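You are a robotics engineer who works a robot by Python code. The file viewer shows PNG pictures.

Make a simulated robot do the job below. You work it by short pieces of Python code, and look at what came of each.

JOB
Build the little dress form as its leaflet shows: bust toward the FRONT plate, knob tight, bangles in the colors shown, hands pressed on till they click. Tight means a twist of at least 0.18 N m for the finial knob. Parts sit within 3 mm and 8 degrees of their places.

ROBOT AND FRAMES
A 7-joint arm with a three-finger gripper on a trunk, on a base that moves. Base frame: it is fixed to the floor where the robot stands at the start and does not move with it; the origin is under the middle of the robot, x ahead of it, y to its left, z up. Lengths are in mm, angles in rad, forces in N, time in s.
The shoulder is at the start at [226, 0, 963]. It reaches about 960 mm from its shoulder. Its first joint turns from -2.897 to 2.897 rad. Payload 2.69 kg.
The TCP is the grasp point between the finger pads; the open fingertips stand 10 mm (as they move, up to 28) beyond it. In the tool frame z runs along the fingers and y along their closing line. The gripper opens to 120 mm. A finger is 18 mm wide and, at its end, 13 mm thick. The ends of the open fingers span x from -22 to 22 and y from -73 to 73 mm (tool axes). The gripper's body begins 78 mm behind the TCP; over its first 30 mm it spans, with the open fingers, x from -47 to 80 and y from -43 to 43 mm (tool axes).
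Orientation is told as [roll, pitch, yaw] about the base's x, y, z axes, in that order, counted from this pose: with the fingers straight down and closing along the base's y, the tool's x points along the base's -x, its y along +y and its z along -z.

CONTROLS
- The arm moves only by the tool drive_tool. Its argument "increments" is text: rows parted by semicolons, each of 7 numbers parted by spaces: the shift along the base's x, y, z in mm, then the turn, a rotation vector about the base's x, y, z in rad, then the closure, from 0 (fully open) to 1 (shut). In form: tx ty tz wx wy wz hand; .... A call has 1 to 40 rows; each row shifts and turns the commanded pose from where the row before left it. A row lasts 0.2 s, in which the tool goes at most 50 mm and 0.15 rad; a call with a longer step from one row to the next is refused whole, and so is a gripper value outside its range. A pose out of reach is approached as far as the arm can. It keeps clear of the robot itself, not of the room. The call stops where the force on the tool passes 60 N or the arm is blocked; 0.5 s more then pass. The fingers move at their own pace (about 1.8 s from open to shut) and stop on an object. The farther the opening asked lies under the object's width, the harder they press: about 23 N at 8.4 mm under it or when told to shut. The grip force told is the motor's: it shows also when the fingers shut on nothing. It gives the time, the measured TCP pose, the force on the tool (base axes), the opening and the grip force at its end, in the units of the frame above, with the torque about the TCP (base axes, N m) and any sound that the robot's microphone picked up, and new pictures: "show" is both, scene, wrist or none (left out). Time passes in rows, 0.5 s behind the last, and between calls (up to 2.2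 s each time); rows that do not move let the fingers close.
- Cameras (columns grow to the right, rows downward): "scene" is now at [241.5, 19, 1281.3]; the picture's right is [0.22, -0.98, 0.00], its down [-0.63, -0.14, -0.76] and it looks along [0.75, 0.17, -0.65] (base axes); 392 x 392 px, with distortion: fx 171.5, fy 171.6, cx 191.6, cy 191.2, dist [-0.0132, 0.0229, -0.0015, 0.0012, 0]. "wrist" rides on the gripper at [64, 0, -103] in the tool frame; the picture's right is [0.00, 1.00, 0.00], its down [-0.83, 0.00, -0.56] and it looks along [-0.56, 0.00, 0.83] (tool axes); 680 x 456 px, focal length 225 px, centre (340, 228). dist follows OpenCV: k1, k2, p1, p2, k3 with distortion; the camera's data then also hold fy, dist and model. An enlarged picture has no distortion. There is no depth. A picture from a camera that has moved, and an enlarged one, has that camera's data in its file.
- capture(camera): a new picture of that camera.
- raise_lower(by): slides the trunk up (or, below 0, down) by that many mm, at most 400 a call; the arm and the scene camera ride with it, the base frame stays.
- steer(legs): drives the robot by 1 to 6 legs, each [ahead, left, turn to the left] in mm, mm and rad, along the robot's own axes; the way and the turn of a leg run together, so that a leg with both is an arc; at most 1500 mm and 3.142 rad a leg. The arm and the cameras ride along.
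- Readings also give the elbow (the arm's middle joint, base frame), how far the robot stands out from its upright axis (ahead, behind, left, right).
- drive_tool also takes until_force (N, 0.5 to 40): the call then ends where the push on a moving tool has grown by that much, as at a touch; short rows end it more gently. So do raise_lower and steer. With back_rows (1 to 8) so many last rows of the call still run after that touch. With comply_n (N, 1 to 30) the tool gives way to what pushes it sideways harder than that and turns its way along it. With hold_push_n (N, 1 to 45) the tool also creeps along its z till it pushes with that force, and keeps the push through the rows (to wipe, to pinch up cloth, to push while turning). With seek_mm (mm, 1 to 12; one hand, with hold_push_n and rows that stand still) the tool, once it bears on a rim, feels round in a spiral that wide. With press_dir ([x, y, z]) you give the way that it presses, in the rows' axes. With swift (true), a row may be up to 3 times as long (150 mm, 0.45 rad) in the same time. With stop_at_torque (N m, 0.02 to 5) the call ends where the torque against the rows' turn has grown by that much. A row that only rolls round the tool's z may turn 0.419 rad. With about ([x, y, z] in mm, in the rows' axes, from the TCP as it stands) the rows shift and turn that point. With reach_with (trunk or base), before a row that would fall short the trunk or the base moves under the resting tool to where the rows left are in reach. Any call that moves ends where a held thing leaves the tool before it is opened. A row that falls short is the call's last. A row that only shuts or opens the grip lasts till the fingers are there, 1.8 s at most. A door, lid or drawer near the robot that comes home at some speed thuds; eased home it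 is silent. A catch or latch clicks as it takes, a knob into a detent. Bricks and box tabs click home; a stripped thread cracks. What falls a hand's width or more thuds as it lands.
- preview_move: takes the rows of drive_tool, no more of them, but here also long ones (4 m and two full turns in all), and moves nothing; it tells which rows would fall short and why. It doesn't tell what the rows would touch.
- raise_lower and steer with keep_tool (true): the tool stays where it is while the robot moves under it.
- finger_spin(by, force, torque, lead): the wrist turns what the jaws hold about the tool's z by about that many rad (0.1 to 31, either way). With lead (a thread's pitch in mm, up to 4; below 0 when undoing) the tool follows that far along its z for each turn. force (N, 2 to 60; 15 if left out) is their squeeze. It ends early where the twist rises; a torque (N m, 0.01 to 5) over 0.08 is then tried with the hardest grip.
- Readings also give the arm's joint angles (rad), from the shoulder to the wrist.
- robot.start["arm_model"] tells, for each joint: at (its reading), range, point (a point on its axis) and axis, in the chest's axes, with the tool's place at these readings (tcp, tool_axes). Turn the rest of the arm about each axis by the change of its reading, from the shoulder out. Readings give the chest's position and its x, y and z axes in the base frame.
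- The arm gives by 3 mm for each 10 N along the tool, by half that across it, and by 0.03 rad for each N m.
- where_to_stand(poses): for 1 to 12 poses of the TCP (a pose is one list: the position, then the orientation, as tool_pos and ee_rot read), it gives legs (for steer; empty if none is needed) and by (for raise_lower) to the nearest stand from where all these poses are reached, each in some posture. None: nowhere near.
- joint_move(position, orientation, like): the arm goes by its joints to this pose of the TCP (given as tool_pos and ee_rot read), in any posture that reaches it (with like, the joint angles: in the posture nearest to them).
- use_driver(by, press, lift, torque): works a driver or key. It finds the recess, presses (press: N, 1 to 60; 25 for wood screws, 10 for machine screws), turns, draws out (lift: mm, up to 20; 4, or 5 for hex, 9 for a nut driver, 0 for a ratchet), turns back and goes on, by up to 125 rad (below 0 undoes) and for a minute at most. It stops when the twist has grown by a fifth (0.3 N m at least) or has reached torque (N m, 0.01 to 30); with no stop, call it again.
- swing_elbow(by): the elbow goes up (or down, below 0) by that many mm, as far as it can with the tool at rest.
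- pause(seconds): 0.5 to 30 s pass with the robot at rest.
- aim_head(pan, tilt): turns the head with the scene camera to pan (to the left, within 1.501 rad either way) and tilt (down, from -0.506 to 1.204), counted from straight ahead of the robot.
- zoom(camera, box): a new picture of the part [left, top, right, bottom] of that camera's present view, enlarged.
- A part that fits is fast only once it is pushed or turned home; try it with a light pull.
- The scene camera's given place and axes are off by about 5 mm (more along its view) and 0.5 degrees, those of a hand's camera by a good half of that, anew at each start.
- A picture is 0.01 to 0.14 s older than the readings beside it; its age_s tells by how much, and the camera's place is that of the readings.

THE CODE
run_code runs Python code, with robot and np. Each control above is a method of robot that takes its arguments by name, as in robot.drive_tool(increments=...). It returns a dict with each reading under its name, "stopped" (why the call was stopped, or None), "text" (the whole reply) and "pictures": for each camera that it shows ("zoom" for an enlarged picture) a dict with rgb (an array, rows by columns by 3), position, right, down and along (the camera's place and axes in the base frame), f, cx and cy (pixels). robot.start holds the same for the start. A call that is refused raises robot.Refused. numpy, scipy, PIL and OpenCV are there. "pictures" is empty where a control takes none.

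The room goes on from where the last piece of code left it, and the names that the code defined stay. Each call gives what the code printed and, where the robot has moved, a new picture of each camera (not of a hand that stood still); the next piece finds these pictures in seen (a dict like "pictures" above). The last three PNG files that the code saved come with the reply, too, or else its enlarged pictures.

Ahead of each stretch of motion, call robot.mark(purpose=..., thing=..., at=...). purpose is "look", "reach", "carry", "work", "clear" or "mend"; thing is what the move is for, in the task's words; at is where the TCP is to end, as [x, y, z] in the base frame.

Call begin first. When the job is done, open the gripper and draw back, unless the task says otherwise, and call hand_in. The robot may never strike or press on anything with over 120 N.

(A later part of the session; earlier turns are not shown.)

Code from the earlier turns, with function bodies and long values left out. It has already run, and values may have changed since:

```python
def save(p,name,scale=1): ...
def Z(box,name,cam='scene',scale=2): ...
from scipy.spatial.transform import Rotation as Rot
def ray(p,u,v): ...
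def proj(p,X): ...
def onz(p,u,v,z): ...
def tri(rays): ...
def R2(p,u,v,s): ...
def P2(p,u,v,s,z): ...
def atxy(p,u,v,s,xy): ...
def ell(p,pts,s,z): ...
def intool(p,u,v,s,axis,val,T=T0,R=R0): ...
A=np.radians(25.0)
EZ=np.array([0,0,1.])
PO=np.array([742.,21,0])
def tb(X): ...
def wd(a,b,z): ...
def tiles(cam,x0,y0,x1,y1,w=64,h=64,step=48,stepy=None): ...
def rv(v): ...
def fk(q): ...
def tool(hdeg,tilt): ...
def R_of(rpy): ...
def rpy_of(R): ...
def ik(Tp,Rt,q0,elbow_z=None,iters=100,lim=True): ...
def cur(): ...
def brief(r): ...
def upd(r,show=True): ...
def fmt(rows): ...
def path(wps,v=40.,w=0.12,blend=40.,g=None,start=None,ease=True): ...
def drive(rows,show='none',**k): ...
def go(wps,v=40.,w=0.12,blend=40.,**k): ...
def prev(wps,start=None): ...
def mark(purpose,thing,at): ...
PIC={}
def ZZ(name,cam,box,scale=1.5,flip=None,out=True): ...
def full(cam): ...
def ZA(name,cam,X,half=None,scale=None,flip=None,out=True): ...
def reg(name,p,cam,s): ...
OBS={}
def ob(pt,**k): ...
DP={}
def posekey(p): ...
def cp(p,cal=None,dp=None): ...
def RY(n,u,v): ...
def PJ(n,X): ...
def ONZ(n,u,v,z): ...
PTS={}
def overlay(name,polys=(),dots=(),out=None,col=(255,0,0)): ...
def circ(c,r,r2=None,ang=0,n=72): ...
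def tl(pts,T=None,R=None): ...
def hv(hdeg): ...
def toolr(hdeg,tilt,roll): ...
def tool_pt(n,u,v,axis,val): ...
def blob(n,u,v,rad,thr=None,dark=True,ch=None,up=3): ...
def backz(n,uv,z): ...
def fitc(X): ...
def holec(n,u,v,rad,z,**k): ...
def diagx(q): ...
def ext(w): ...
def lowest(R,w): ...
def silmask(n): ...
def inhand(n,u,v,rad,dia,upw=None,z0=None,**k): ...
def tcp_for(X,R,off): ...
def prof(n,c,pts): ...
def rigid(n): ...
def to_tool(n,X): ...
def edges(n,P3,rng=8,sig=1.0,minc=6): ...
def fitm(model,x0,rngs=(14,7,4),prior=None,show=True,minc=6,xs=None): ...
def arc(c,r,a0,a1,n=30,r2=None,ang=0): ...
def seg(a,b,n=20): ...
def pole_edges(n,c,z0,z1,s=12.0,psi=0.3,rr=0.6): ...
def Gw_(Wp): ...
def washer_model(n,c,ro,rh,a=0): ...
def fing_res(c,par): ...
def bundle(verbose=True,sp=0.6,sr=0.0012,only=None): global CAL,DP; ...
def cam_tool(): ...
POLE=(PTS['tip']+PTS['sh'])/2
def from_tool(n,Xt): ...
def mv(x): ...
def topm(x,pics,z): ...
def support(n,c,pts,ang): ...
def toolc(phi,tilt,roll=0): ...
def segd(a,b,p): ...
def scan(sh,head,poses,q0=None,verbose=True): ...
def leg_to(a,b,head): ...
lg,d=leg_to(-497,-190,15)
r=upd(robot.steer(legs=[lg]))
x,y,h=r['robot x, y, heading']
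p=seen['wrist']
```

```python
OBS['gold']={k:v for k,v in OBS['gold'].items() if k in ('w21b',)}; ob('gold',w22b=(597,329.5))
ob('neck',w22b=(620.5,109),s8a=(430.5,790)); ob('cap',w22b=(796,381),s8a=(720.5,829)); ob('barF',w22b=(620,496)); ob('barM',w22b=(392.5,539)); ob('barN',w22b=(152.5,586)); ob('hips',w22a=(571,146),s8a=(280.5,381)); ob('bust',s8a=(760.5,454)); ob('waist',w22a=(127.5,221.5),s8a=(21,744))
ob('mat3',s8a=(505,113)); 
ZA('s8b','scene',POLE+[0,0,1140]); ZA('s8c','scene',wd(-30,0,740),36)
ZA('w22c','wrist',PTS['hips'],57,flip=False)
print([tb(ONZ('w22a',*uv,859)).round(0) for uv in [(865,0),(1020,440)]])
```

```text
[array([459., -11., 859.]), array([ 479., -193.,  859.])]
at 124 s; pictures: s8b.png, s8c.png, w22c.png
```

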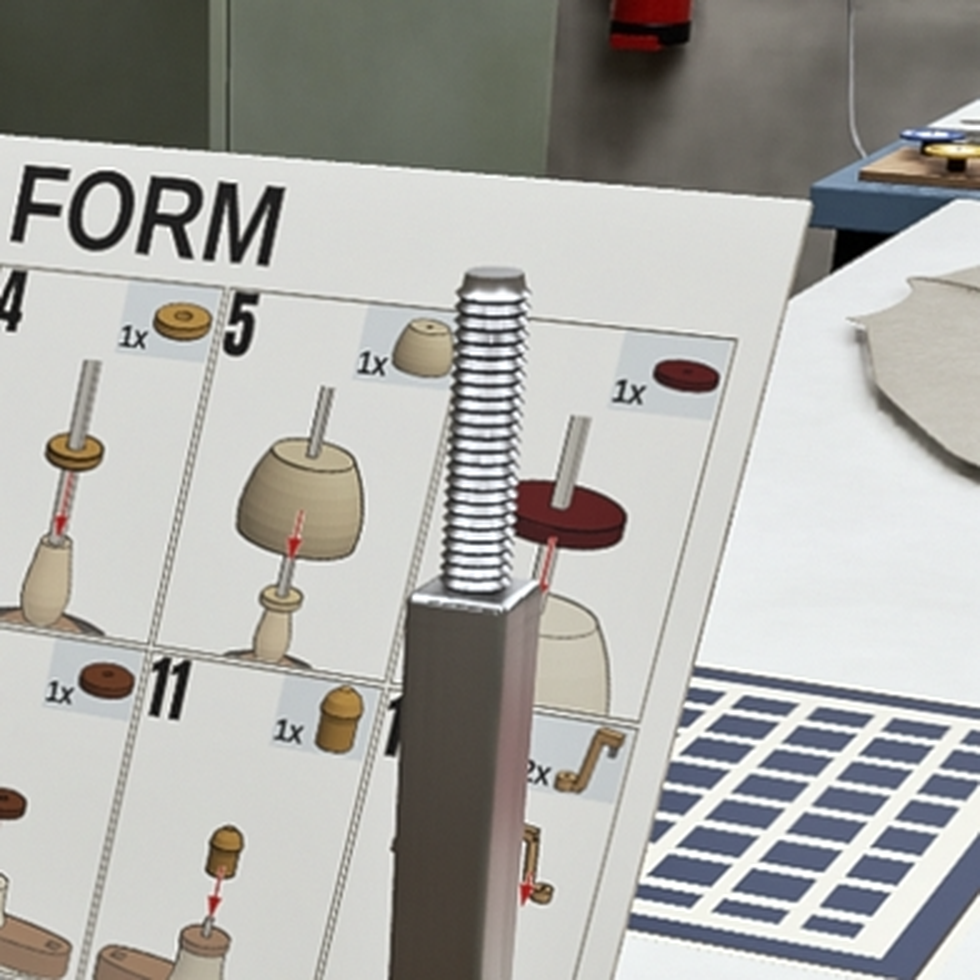

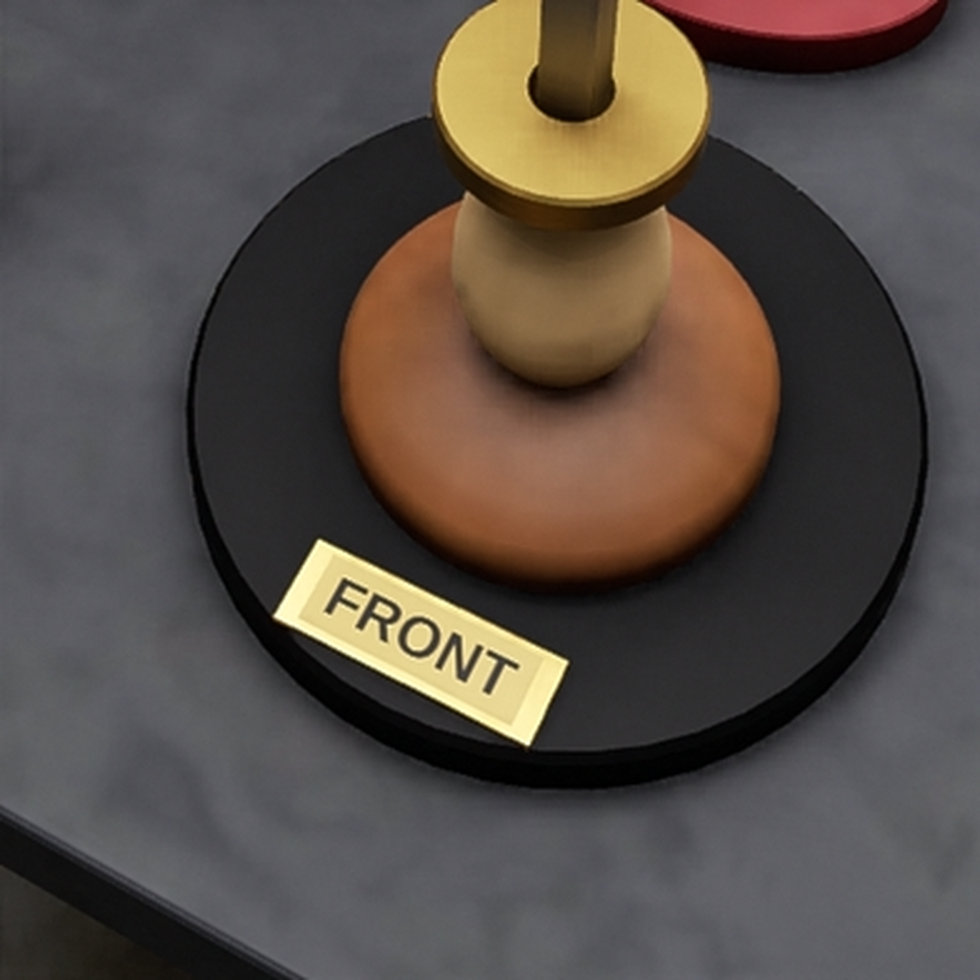

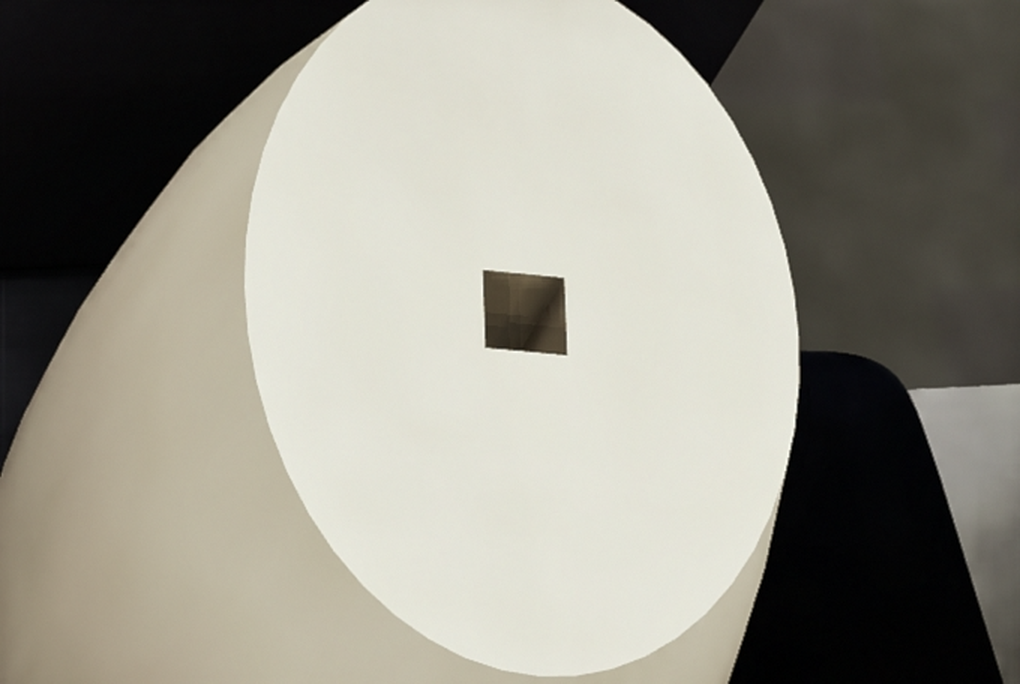

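```python
ob('tip',s8b=(495,272)); ob('sh',s8b=diagx([(410,598),(446,576),(541,586),(509,611)]))
ob('pl1',s8c=(318,540)); ob('pl2',s8c=(569,661)); ob('pl3',s8c=(530,747)); ob('pl4',s8c=(274,615))
hq=[(483,270),(565,278),(567,355),(485,347)]; OBS['hips'].pop('w22a'); ob('hips',w22c=diagx(hq))
bundle(only=['tip','sh','hips','bust','waist','neck','cap','gold','knob','barN','barM','barF','pl1','pl2','pl3','pl4'])
POLE=(PTS['tip']+PTS['sh'])/2; POLE[2]=0; ZTIP=PTS['tip'][2]; ZSH=PTS['sh'][2]; Hp=PTS['hips']; Bp=PTS['bust']
def square(c,s,ang,m=0.12,n=10):
    u,v=hv(ang),hv(ang+90); out=[]
    for a,b in ((u,v),(v,-u),(-u,-v),(-v,u)): out.append(seg(c+a*s/2-b*s*(.5-m),c+a*s/2+b*s*(.5-m),n))
    return out
xh=fitm(lambda x:[('w22c',P) for P in square(wd(x[0],x[1],Hp[2]),x[2],x[3])],[*tb(Hp)[:2],12.6,-8],rngs=(6,4,3),show=False)
xe=fitm(lambda x:topm(x,['w22c','w22a','s8a'],Hp[2]),[*tb(Hp)[:2],43.3,58.2,-8],rngs=(8,4,3),show=False)
d=PTS['pl1']-PTS['pl2']+PTS['pl4']-PTS['pl3']; print('plate yaw',np.degrees(np.arctan2(d[1],d[0])-A)-90)
d=PTS['barF']-PTS['barN']; print('bar yaw',np.degrees(np.arctan2(d[1],d[0])-A),np.linalg.norm(d))
print('hips side',support('w22a',Hp,[(430,132),(392,200),(374,290),(385,370),(420,420),(655,235),(620,320),(570,395)],xe[4]))
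```

```text
barN [   6.6 -296.8  743.3] sd [0.5 0.4 0.5] res [0.8, 1.2, 0.7, 0.7, 0.4, 0.8]
barM [  91.4 -292.1  743.3] sd [0.5 0.4 0.5] res [0.6, 0.8, 0.6, 0.4, 0.2, 0.2, 0.6]
barF [ 176.4 -287.6  743.4] sd [0.6 0.4 0.5] res [0.8, 0.4, 1.4, 1.8, 0.7, 0.5, 0.1, 0.8]
knob [ -70.  -282.6  759.3] sd [0.8 0.5 0.9] res [0.6, 1.2, 2.0, 0.1, 0.6]
gold [ 175.9 -221.7  730.2] sd [0.6 0.5 0.9] res [0.4, 0.3]
cap [ 253.3 -252.3  729.8] sd [0.6 0.4 0.6] res [0.8, 0.6, 0.3, 0.3, 0.6, 0.9, 0.5, 0.3, 0.6, 0.5, 0.1]
neck [ 194.5 -142.4  755.7] sd [0.5 0.4 0.5] res [0.6, 0.6, 0.5, 1.1, 0.4, 1.2, 1.7, 0.2, 0.3, 0.5, 0.4]
hips [355.6 -30.4 819.7] sd [0.6 0.5 0.5] res [0.8, 0.4, 0.6, 1.0, 0.4, 0.0, 0.2]
bust [ 367.  -225.7  834.8] sd [0.9 0.5 0.6] res [0.3, 0.2, 0.6, 0.4, 0.1, 0.1]
pl1 [-55.2  29.5 735.4] sd [0.5 0.4 0.6] res [1.2, 0.3, 1.2, 2.5]
pl2 [-55.5 -30.5 735.5] sd [0.5 0.3 0.6] res [2.2, 0.9, 1.5, 0.7, 1.3]
pl3 [-75.  -30.5 735.1] sd [0.5 0.3 0.7] res [0.4, 0.8, 0.6, 0.6, 0.6]
pl4 [-74.7  29.3 735. ] sd [0.4 0.4 0.6] res [0.7, 0.6, 0.5, 0.9]
waist [162.7  15.7 735.5] sd [0.5 0.4 0.5] res [0.3, 0.4, 0.5, 0.9, 0.3, 0.8, 0.6, 0.4, 0.4, 1.1]
tip [   2.9   -0.6 1157.8] sd [0.5 0.3 0.5] res [0.9, 0.7, 1.5, 0.2, 0.9, 1.4]
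sh [   2.7   -0.5 1127.4] sd [0.5 0.3 0.5] res [1.1, 0.9, 0.7, 0.4, 0.6, 0.1, 1.5]
scene [-1.492  3.019  1.581] [4.045 3.226 4.518] [0.606 0.732 0.7  ] 
wrist [0.052 1.489 0.638] [-2.934 -4.671 -0.369] [0.217 0.419 0.483] cost 108.6
fit [355.6  -30.45  12.66  -8.29] sd [0.04 0.04 0.05 0.48] med res 0.05 n 40
fit [355.66 -30.35  43.02  58.24  -8.45] sd [0.03 0.05 0.04 0.06 0.13] med res 0.31 n 168
plate yaw -0.24979743978366287
bar yaw 3.100262125447791 170.05599404554175
hips side [(802.0, 161.0, 59.1), (762.0, 163.0, 65.5), (696.0, 161.0, 58.3), (623.0, 156.0, 31.7), (589.0, -31.0, 8.5), (814.0, -39.0, 52.2), (773.0, -42.0, 66.6), (717.0, -44.0, 75.3)]
at 124 s; pictures: none, as the robot has not moved
```

```python
def ext(w): u=w/2-22.1; return 27.0-(48.6-np.sqrt(48.6**2-u*u))*0.95
def pinch(axis_deg,tilt,w):
    "camera on top; the lowest corners of both sides lie level along axis_deg (which points to the two-finger side)"
    R=toolc(axis_deg+90,tilt); R=R@rv([0,0,-np.arctan2(13,w)*1.0]); v=R@np.array([-13,w,0]); 
    if abs(v[2])>0.5: R=toolc(axis_deg+90,tilt)@rv([0,0,np.arctan2(13,w)])
    return R,np.array([-15.5,0,ext(w)])
Rh,MID=pinch(-8.4,47,116); print(Rh@[-13,116,0],tb(PO+Rh@[-13,116,0]),MID,[ext(w) for w in (120,116,88,56)])
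Gh=tcp_for([Hp[0],Hp[1],783],Rh,MID); print(tb(Gh))
for nm,q in dict(prot=[-47,0,-88],prot2=[-47,0,-135],cam=[73,0,-97],knee=[0,80,-35]).items(): print(nm,tb(Gh+Rh@q).round(0))
pre=Gh+[0,0,62]-hv(82)*12
wps=[(wd(300,-110,930),Rh),(pre,Rh)]
prev(wps+[(Gh,Rh)])
r=go(wps,v=35,blend=50,show='both')
```

```text
[111.861  33.347   0.   ] [115.474 -17.052   0.   ] [-15.5     0.     11.951] [np.float64(9.731710589513558), np.float64(11.95101982583476), np.float64(22.046754784917262), np.float64(26.65851595895289)]
[354.134 -28.418 802.416]
prot [ 345. -124.  828.]
prot2 [ 340. -158.  860.]
cam [343. -48. 922.]
knee [430. -59. 833.]
every row is in reach
t 126.8 tb [352.6 -38.5 865.7] rot [0.118, 0.814, -1.119] F [0.0, -0.8, 0.2] M [0.0, -0.01, -0.02] open 119.7 gf 0.1 stop None
   q [0.974, 1.602, -1.246, 1.218, -1.016, 1.363, -0.998] elbow [  11. -343.  915.] trunk [-471.0, 142.0] {"joints allow a turn about the tool's z of": [4.538, -2.094]}
at 127 s; pictures: scene, wrist
```

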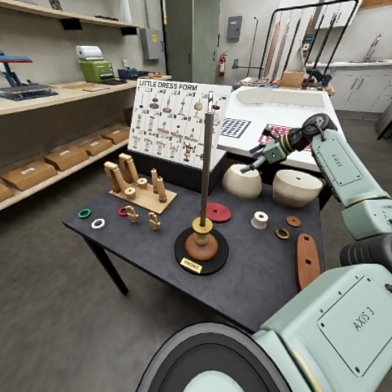

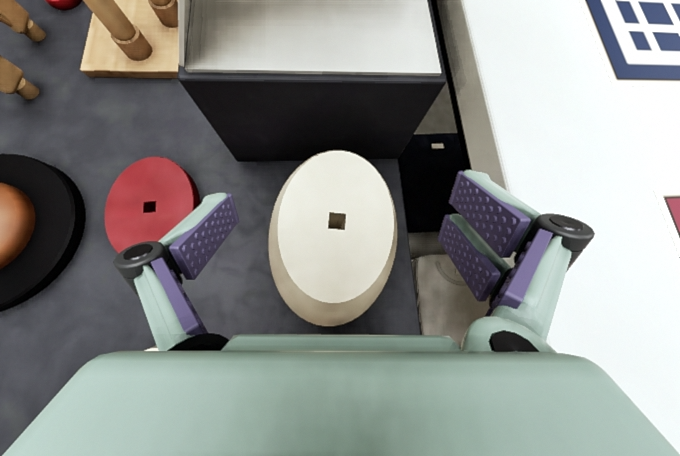

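```python
ZZ('w23a','wrist',[195,140,480,332],flip=False)
xe=fitm(lambda x:[('w23a',circ(wd(*x[:3]),43.1,58.24,x[3],n=80))]+[('w23a',P) for P in square(wd(*x[:3]),12.66,x[3])],[*tb(Hp),-8.4],rngs=(8,4,3))
Ht=to_tool('w23a',wd(*xe[:3])); T,R=cur(); print('hips by tool reading',tb(T+R@Ht))
ZA('s9a','scene',T+[0,-30,40],40)
```

```text
fit [354.33 -30.24 818.55  -8.46] sd [0.03 0.04 0.1  0.16] med res 0.28 n 114
hips by tool reading [354.172 -28.65  819.532]
at 127 s; pictures: w23a.png, s9a.png
```

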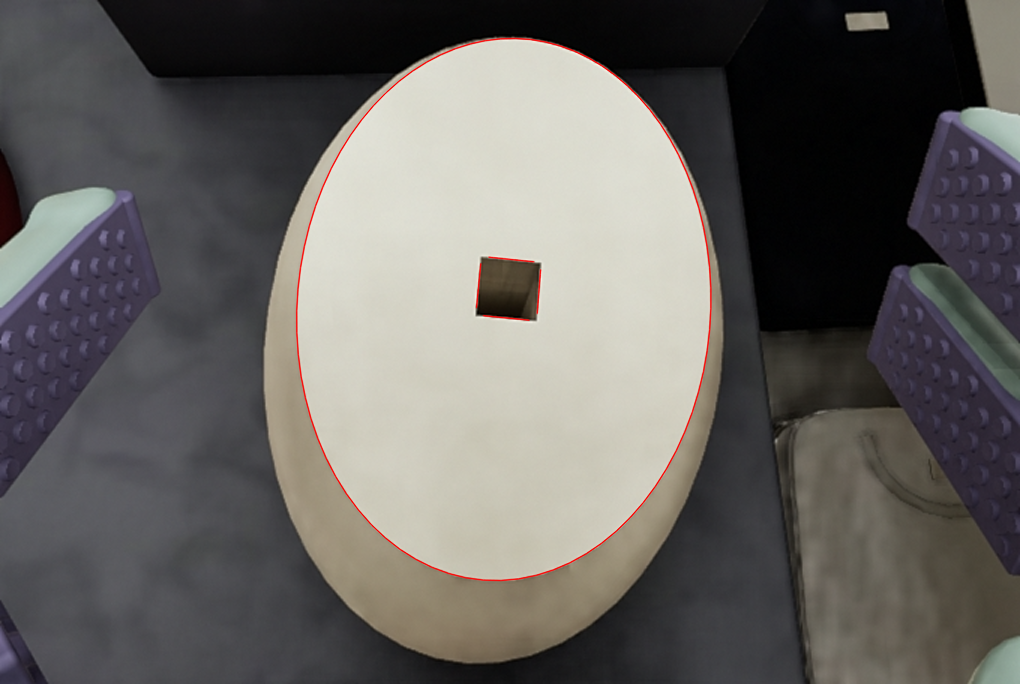

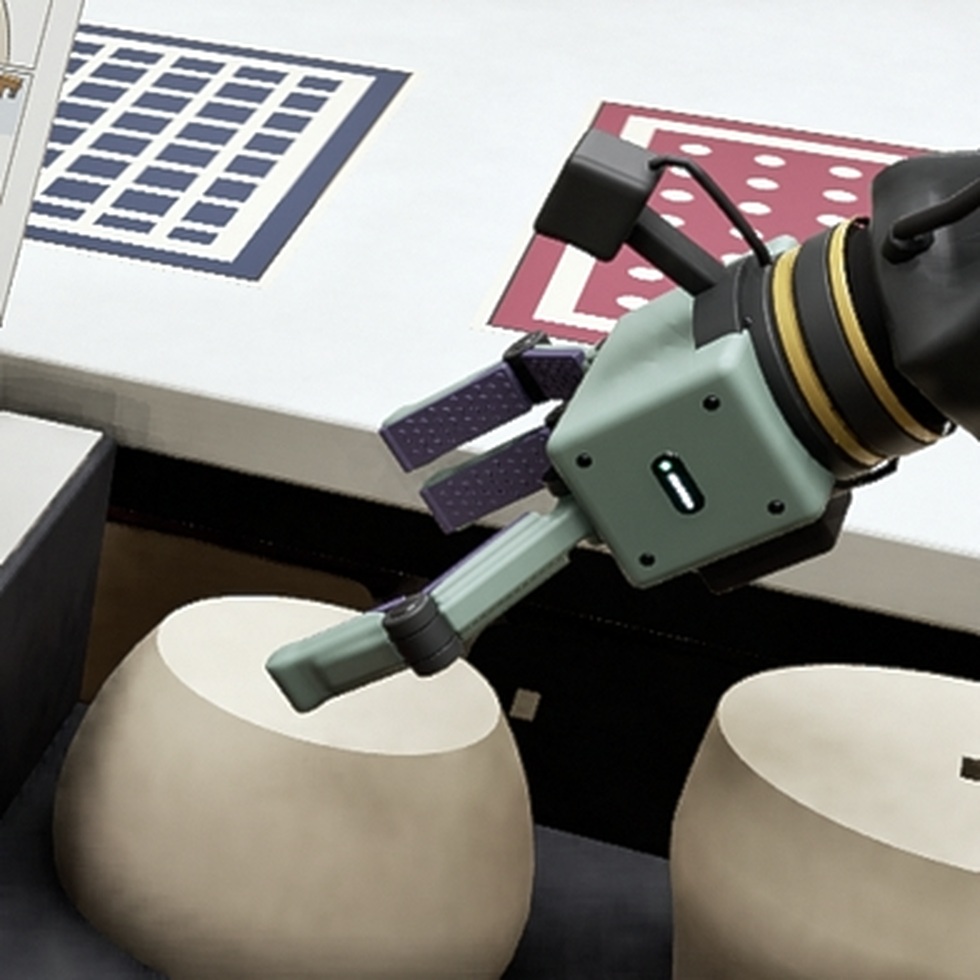

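```python
Hc=T+R@Ht; Gh=tcp_for([Hc[0],Hc[1],Hc[2]-36.5],Rh,MID); print(tb(Gh))
r=go([(Gh+[0,0,22],Rh)],v=20)
T,R=cur(); 
r=drive([[0,0,-4.4,0,0,0,0]]*5,until_force=3)
ZZ('w23b','wrist',[170,110,510,338],flip=False)
T,R=cur()
xe=fitm(lambda x:[('w23b',arc(wd(*x[:3]),43.1,-10,190,60,58.24,x[3]))]+[('w23b',P) for P in square(wd(*x[:3]),12.66,x[3])],[*tb(Hp),-8.4],rngs=(14,7,3))
Ht=to_tool('w23b',wd(*xe[:3])); print('axis rel to pinch',tb(PO+R@(Ht-MID)))
```

```text
[352.723 -26.652 802.449]
t 128.2 tb [352.2 -26.7 822.6] rot [0.12, 0.813, -1.119] F [-0.1, -0.8, -0.9] M [0.0, 0.04, -0.01] open 119.7 gf 0.0 stop None
   q [0.983, 1.545, -1.299, 1.271, -1.047, 1.29, -1.011] elbow [   7. -347.  896.] trunk [-471.0, 142.0] {"joints allow a turn about the tool's z of": [4.538, -2.094]}
t 129.6 tb [352.6 -27.1 801.1] rot [0.12, 0.813, -1.119] F [-0.6, -0.4, 0.3] M [0.0, 0.0, -0.02] open 119.7 gf 0.1 stop None
   q [0.99, 1.513, -1.318, 1.285, -1.066, 1.267, -1.025] elbow [   7. -347.  885.] trunk [-475.0, 138.0] {"joints allow a turn about the tool's z of": [4.712, -1.92]}
fit [355.13 -30.81 818.75  -8.31] sd [0.03 0.05 0.07 0.17] med res 0.23 n 84
axis rel to pinch [ 0.428 -0.196 36.852]
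at 130 s; pictures: scene, wrist, w23b.png
```

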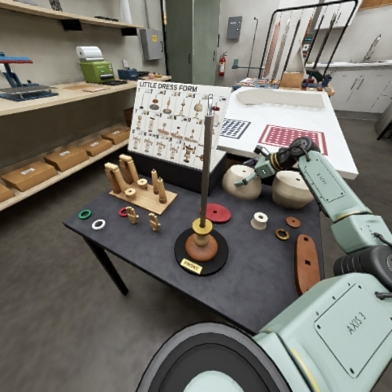

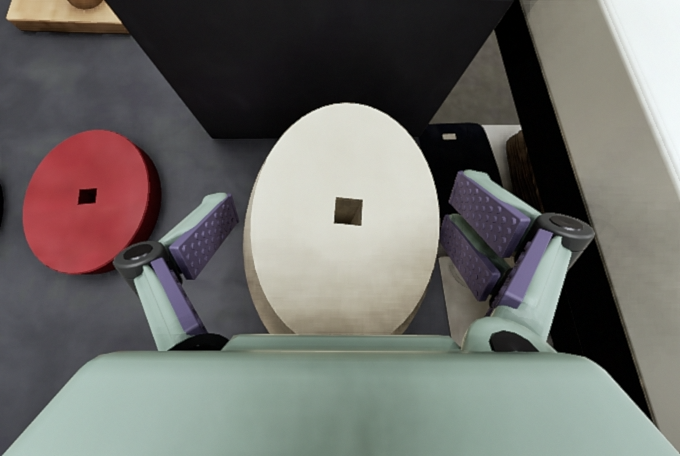

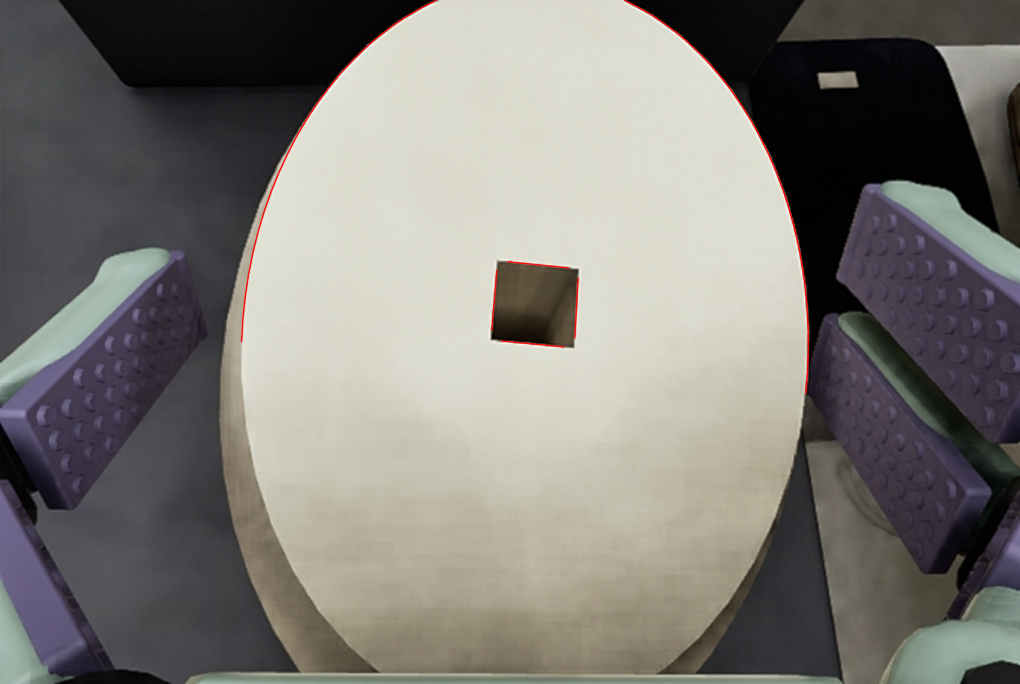

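```python
r=drive([[0,0,0,0,0,0,0.14],[0,0,0,0,0,0,0.14]])
ZZ('w23c','wrist',[170,90,510,318],flip=False)
mark('carry','hips (step 5)',POLE+[0,0,922])
r=drive([[0,0,1.5,0,0,0,0.14],[0,0,3,0,0,0,0.14],[0,0,4.5,0,0,0,0.14],[0,0,3,0,0,0,0.14],[0,0,0,0,0,0,0.14],[0,0,0,0,0,0,0.14],[0,0,0,0,0,0,0.14]])
ZZ('w23d','wrist',[170,90,510,318],flip=False)
```

```text
t 130.6 tb [352.6 -27.3 801.1] rot [0.12, 0.813, -1.117] F [0.3, -0.8, -0.4] M [-0.05, -0.05, 0.04] open 113.8 gf 22.8 stop None
   q [0.99, 1.513, -1.318, 1.285, -1.066, 1.267, -1.025] elbow [   7. -347.  885.] trunk [-475.0, 138.0] {'mean force': [0.06, 0.06, 0.32], "joints allow a turn about the tool's z of": [4.712, -1.92]}
t 132.1 tb [352.3 -27.5 813.2] rot [0.12, 0.813, -1.119] F [0.5, 0.0, -2.7] M [-0.01, 0.01, -0.01] open 113.8 gf 23.3 stop None
   q [0.988, 1.529, -1.306, 1.279, -1.058, 1.279, -1.016] elbow [   7. -350.  892.] trunk [-475.0, 138.0] {'mean force': [0.33, 0.13, -2.64], "joints allow a turn about the tool's z of": [4.538, -1.92]}
at 132 s; pictures: scene, wrist, w23c.png, w23d.png
```

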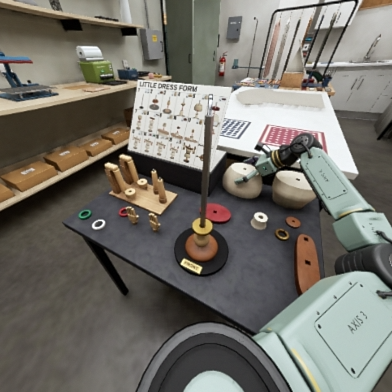

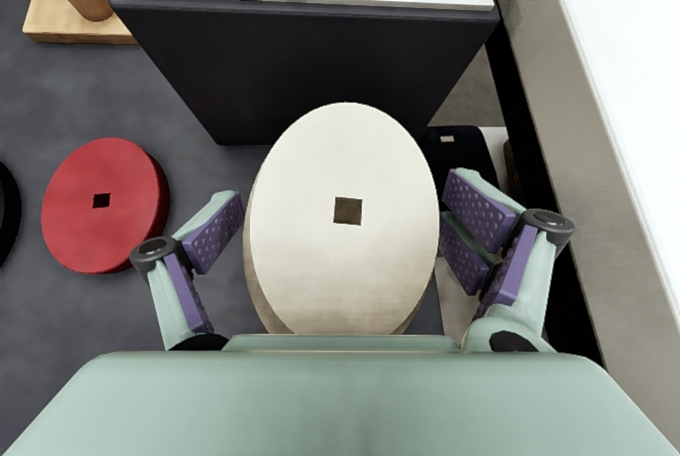

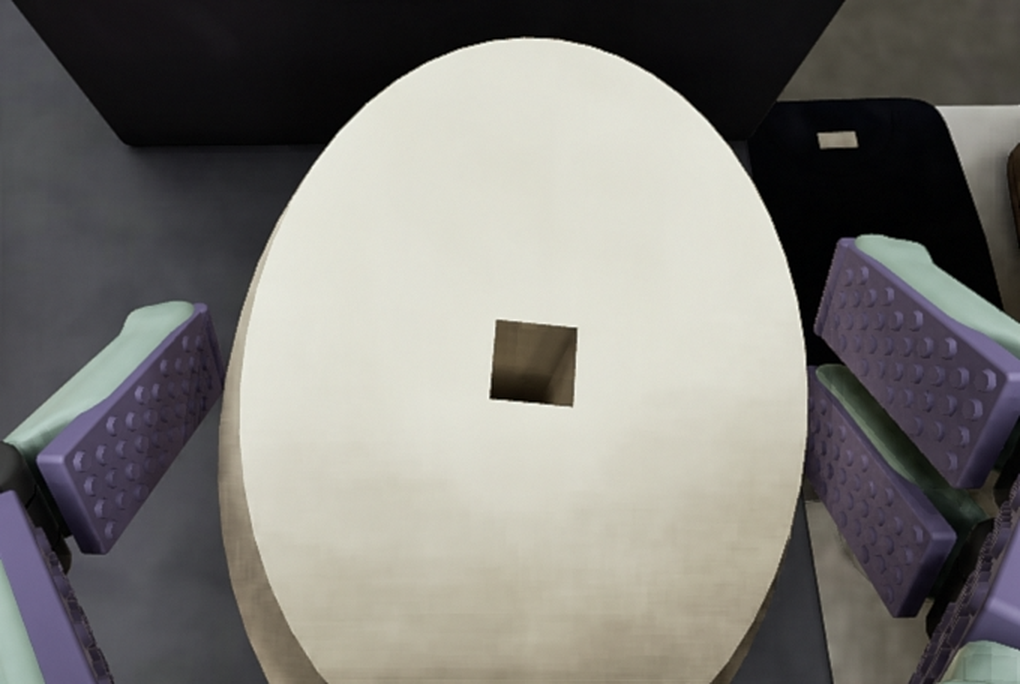

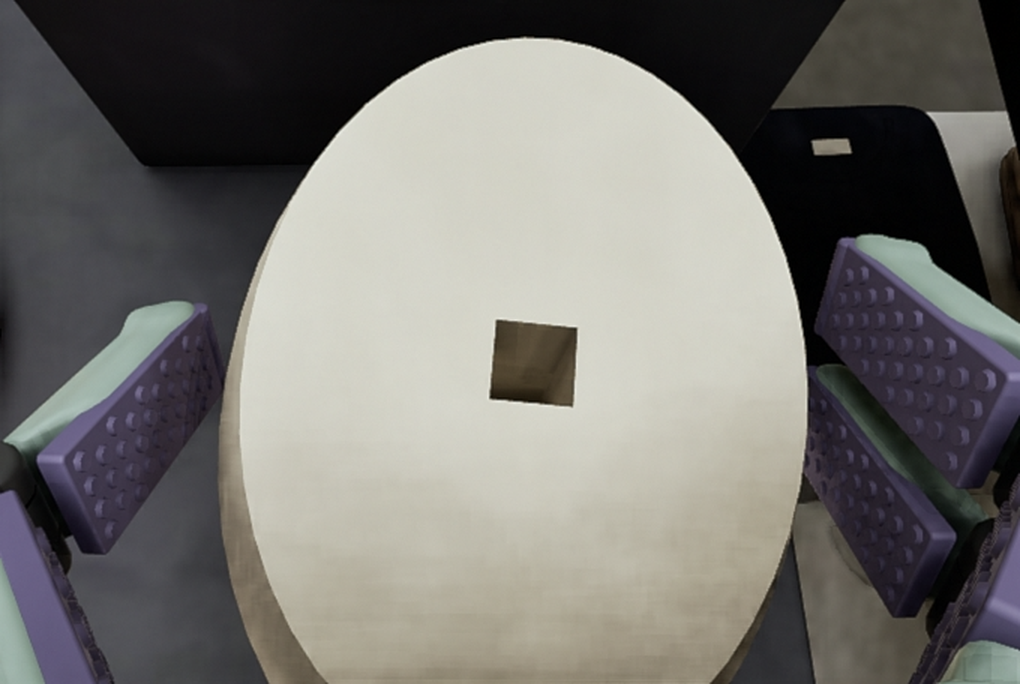

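```python
xe=fitm(lambda x:[('w23c',arc(wd(*x[:3]),43.1,-10,190,60,58.24,x[3]))]+[('w23c',P) for P in square(wd(*x[:3]),12.66,x[3])],[355,-30.8,818.8,-8.4],rngs=(8,4,3),show=False)
def frame_in_tool(n,X,ang):
    o=to_tool(n,X); return o,np.stack([to_tool(n,X+v)-o for v in (hv(ang),hv(ang+90),EZ)],1)
HT,HF=frame_in_tool('w23c',wd(*xe[:3]),-8.4); HH=Hp[2]-720.4; print(HT,HF,HH)
def orient(F,yaw): 
    "tool rotation that puts the part's frame F (in tool axes) upright at this yaw"
    return np.stack([hv(yaw),hv(yaw+90),EZ],1)@F.T
Rp=orient(HF,0.0); Tg=tcp_for(POLE+[0,0,ZTIP+HH+9],Rp,HT); print(tb(Tg),rpy_of(Rp))
r=upd(robot.raise_lower(by=135))
wps=[(wd(270,-35,1130),None),(wd(140,-10,1262),Rp),(Tg+[0,0,8],Rp),(Tg,Rp)]
prev(wps)
r=go(wps,v=30,blend=50,show='both')
```

```text
fit [355.03 -30.86 819.    -8.35] sd [0.03 0.05 0.06 0.16] med res 0.28 n 98
[ 11.38    3.298 -13.41 ] [[-0.115  0.68   0.725]
 [ 0.993  0.076  0.086]
 [ 0.003  0.73  -0.684]] 99.28674219144978
[   0.837    1.246 1248.433] [ 0.126  0.81  -0.966]
t 134.5 tb [353.4 -28.5 945.8] rot [0.117, 0.814, -1.12] F [-0.2, -0.5, -3.0] M [0.02, 0.03, 0.02] open 113.8 gf 22.5 stop None
   q [0.988, 1.52, -1.307, 1.281, -1.065, 1.278, -1.018] elbow [   5. -346. 1023.] trunk [-610.0, 3.0] {}
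every row is in reach
t 138.8 tb [   0.1    1.8 1250.9] rot [0.124, 0.808, -0.97] F [0.1, 0.1, -1.5] M [0.03, 0.0, 0.02] open 113.8 gf 23.0 stop None
   q [1.367, 1.904, -0.66, 1.906, -0.565, 1.428, -0.386] elbow [-114. -421. 1177.] trunk [-610.0, 3.0] {"joints allow a turn about the tool's z of": [0.349, -3.142]}
at 139 s; pictures: scene, wrist
```

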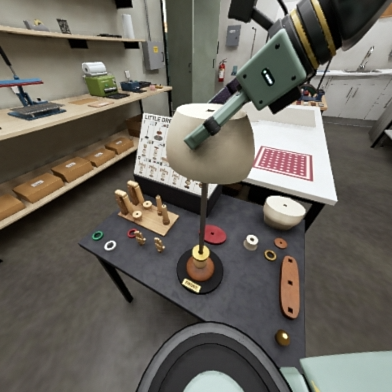

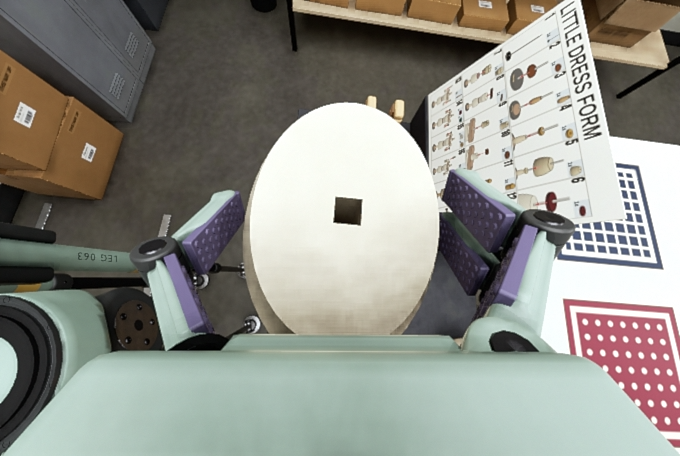

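```python
SREF='s8b'
def ZS(name,X,half=None):
    p=ZA(name,'scene',X,half); k=posekey(p)
    if k not in DP: DP[k]=DP[posekey(PIC[SREF])].copy()
    return p
ZZ('w24a','wrist',[170,90,510,318],flip=False)
T,R=cur(); Xt=T+R@HT; print('by reading',tb(Xt),'by camera reading',tb(from_tool('w24a',HT)))
xe=fitm(lambda x:[('w24a',arc(wd(*x[:3]),43.1,-10,190,60,58.24,x[3]))]+[('w24a',P) for P in square(wd(*x[:3]),12.66,x[3])],[*tb(from_tool('w24a',HT)),0],rngs=(8,4,3),show=False); print(to_tool('w24a',wd(*xe[:3]))-HT)
ZS('s10a',POLE+[0,0,1225],52); ZS('s10b',POLE+[0,0,1060],33)
overlay('s10a',[circ(Xt,43.1,58.24,0),circ(Xt-[0,0,HH],60,82,0)]+square(Xt,12.66,0))
overlay('s10b',[P for _,P in pole_edges('s10b',POLE,1020,1100,11.85,0)])
```

```text
by reading [   2.012    0.077 1268.603] by camera reading [   2.408   -1.814 1268.92 ]
fit [   2.44   -1.78 1268.84   -0.27] sd [0.03 0.05 0.07 0.17] med res 0.28 n 98
[-0.038  0.028  0.077]
at 139 s; pictures: w24a.png, s10a.png, s10b.png
```

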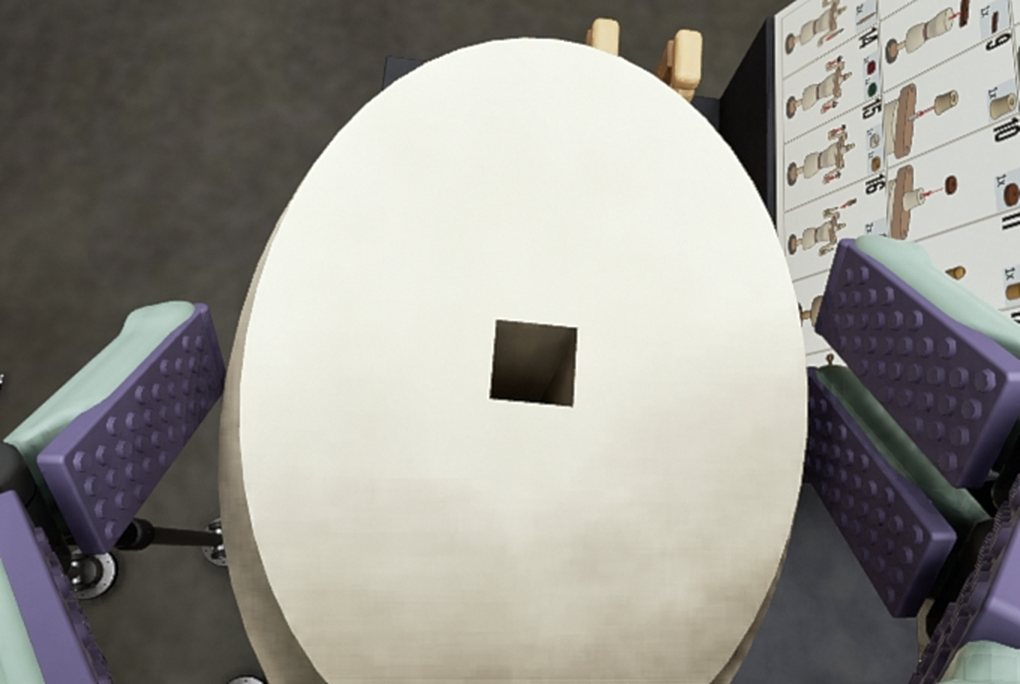

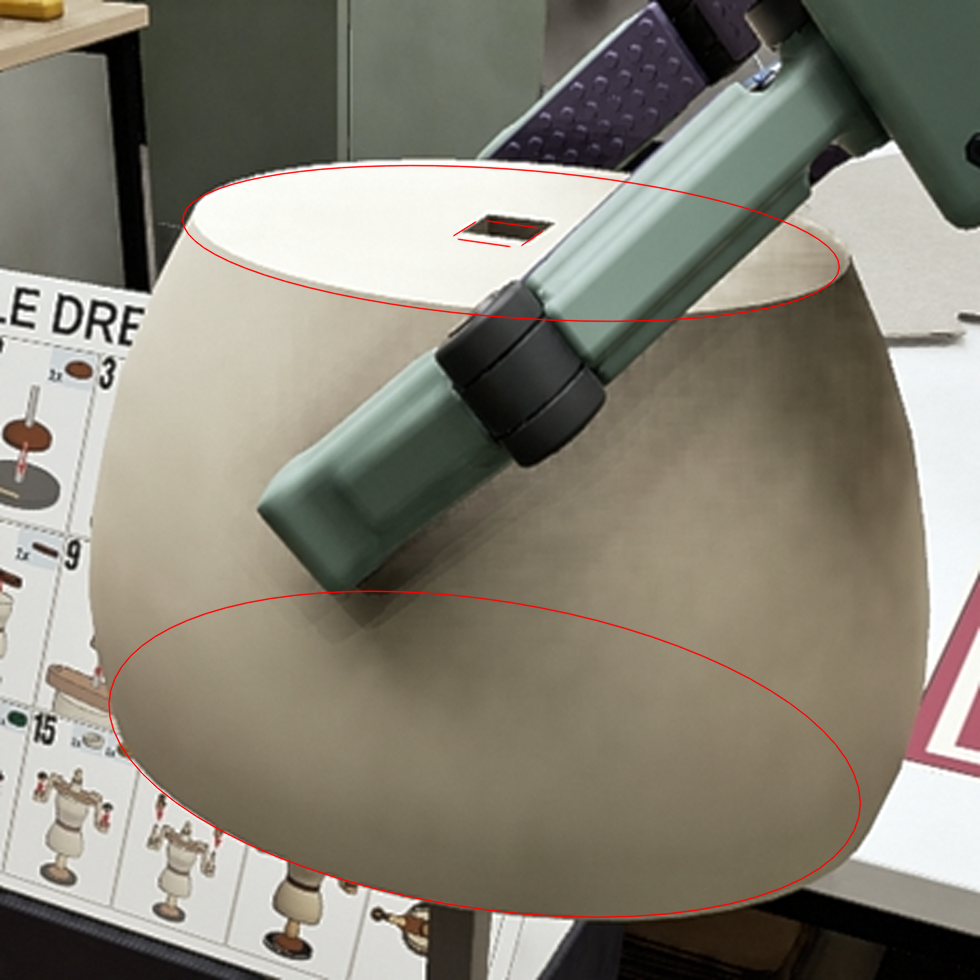

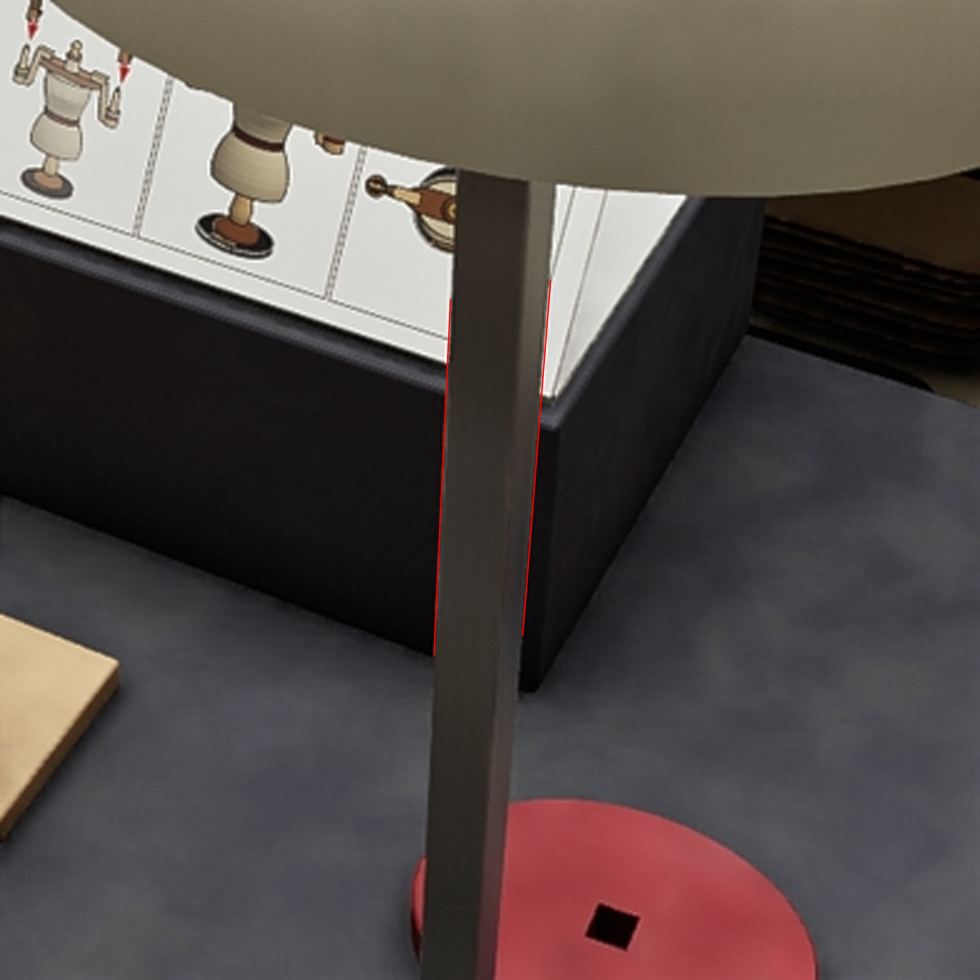

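```python
def hips_top(n,x): 
    c=wd(*x[:3]); return [(n,arc(c,43.1,20,150,50,58.24,0)),(n,arc(c,43.1,212,285,30,58.24,0))]+[(n,P) for P in square(c,12.66,0)]
def hips_bot(n,x,b,a):
    c=wd(*x[:3]); return [(n,arc(c,b,135,180,30,a,0)),(n,arc(c,b,196,255,40,a,0))]
x1=fitm(lambda x:hips_top('s10a',x),[2.5,-1.8,1270],rngs=(8,4,3),show=False)
x2=fitm(lambda x:hips_bot('s10a',[x[0],x[1],x1[2]-HH],x[2],x[3]),[x1[0],x1[1],60.5,82.5],rngs=(10,5,3),show=False,prior=lambda x:[(x[0]-x1[0])*5])
overlay('s10a',[P for _,P in hips_top('s10a',x1)+hips_bot('s10a',[x2[0],x2[1],x1[2]-HH],x2[2],x2[3])])
xp=fitm(lambda x:pole_edges('s10b',POLE+hv(112)*x[0],1030,1120,11.85,0),[0.],rngs=(5,3),show=False)
print(tb(POLE))
```

```text
fit [   3.9    -0.89 1269.21] sd [0.26 0.11 0.08] med res 0.48 n 111
fit [ 3.84 -2.01 62.95 83.32] sd [0.23 0.1  0.25 0.2 ] med res 0.47 n 69
fit [0.09] sd [0.04] med res 0.54 n 38
[ 2.756 -0.554  0.   ]
at 139 s; pictures: s10a.png
```

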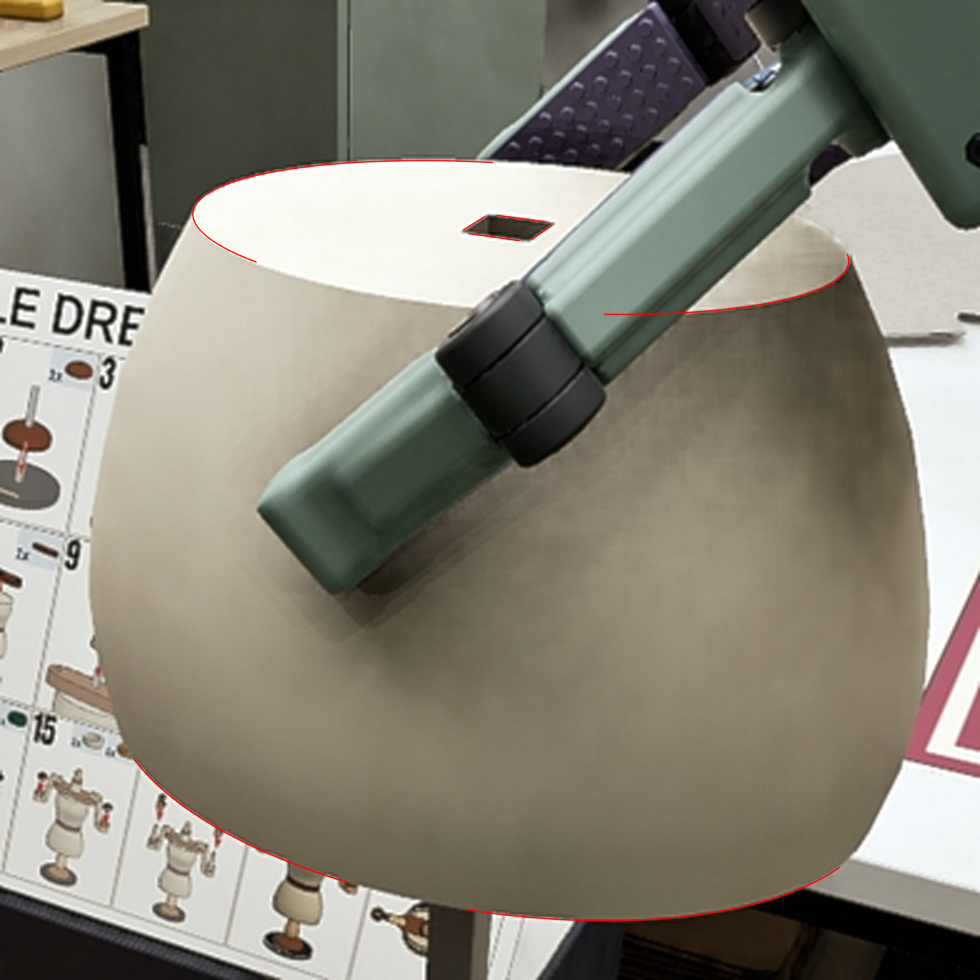

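```python
d=hv(112)*0.75; T,R=cur(); dw=Rot.from_matrix(Rp@R.T).as_rotvec()*0.6
r=drive([[d[0],d[1],-4,*dw,.14]]+[[0,0,-5.5,0,0,0,.14]]*6,until_force=3)
T,R=cur(); ZZ('w25a','wrist',[170,90,510,318],flip=False,out=False); print('by reading',tb(T+R@HT),'by camera reading',tb(from_tool('w25a',HT)))
ZS('s11a',POLE+[0,0,1190],50)
x1=fitm(lambda x:hips_top('s11a',x),[3.3,-0.5,tb(T+R@HT)[2]+0.5],rngs=(10,5,3),show=True)
def la(x): d=wd(x[0],x[1],0)-POLE; print('along %.2f lateral %.2f'%(d@hv(22),d@hv(112)-0.09))
la(x1); la(tb(T+R@HT)); la(tb(from_tool('w25a',HT)))
```

```text
t 140.7 tb [   0.7    1.5 1214. ] rot [0.124, 0.808, -0.97] F [0.2, 0.6, -2.7] M [-0.05, -0.02, -0.01] open 113.8 gf 23.2 stop None
   q [1.388, 1.838, -0.695, 2.007, -0.606, 1.379, -0.387] elbow [-117. -429. 1153.] trunk [-610.0, 3.0] {"joints allow a turn about the tool's z of": [0.524, -3.142]}
by reading [   2.605   -0.309 1231.703] by camera reading [   3.451   -0.551 1232.122]
fit [   3.96    0.14 1232.55] sd [0.22 0.1  0.1 ] med res 0.5 n 109
along 1.38 lateral 0.11
along -0.05 lateral 0.19
along 0.65 lateral -0.35
at 141 s; pictures: scene, wrist, s11a.png
```

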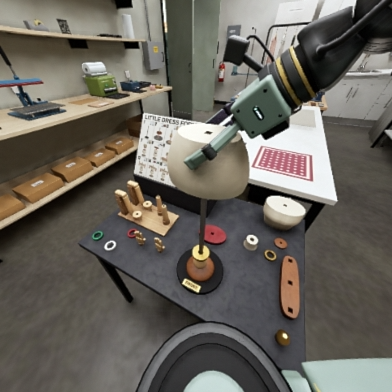

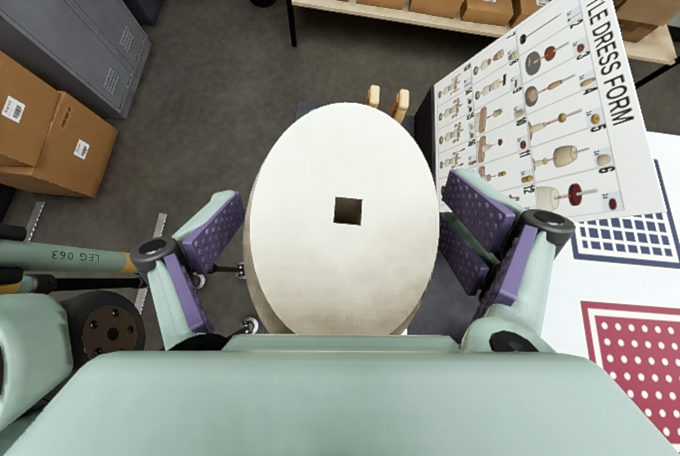

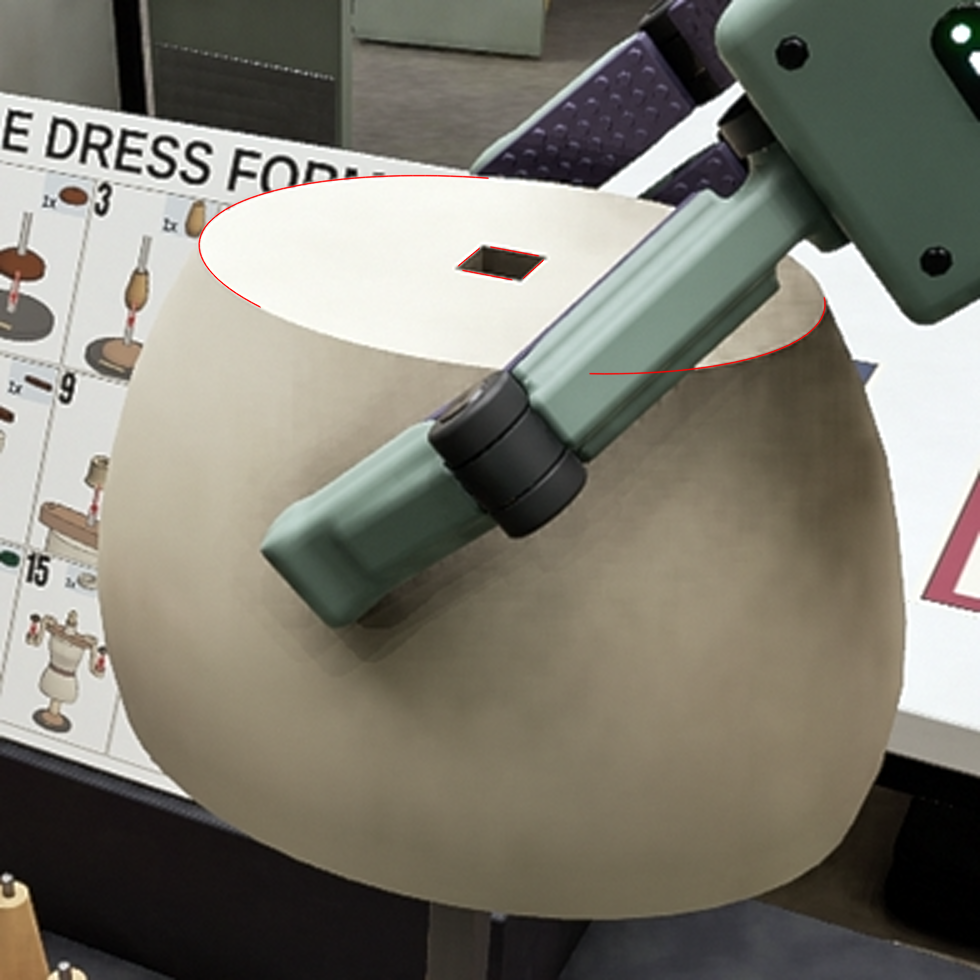

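```python
d=-hv(22)*0.5
r=drive([[d[0],d[1],-1.5,0,0,0,.14]]+[[0,0,-1.5,0,0,0,.14]]*10,until_force=2.5)
T,R=cur(); print('bottom',(T+R@HT)[2]-HH,ZSH)
```

```text
t 143.0 tb [  -0.5    2.3 1204.5] rot [0.131, 0.809, -0.967] F [0.8, 0.9, -3.7] M [0.08, -0.07, 0.0] open 113.8 gf 23.1 stop stopped in row 9: the force on the tool changed by as much as was asked; the commanded pose now lies on the row's line, as far along as the tool got
   q [1.403, 1.827, -0.703, 2.037, -0.607, 1.361, -0.396] elbow [-122. -435. 1150.] trunk [-609.0, 4.0] {"joints allow a turn about the tool's z of": [0.524, -3.142], 'stopped in row 9': "the force on the tool changed by as much as was asked; the commanded pose now lies on the row's line, as far along as the tool got"}
bottom 1122.92162160415 1127.4230621161746
at 143 s; pictures: scene, wrist
```

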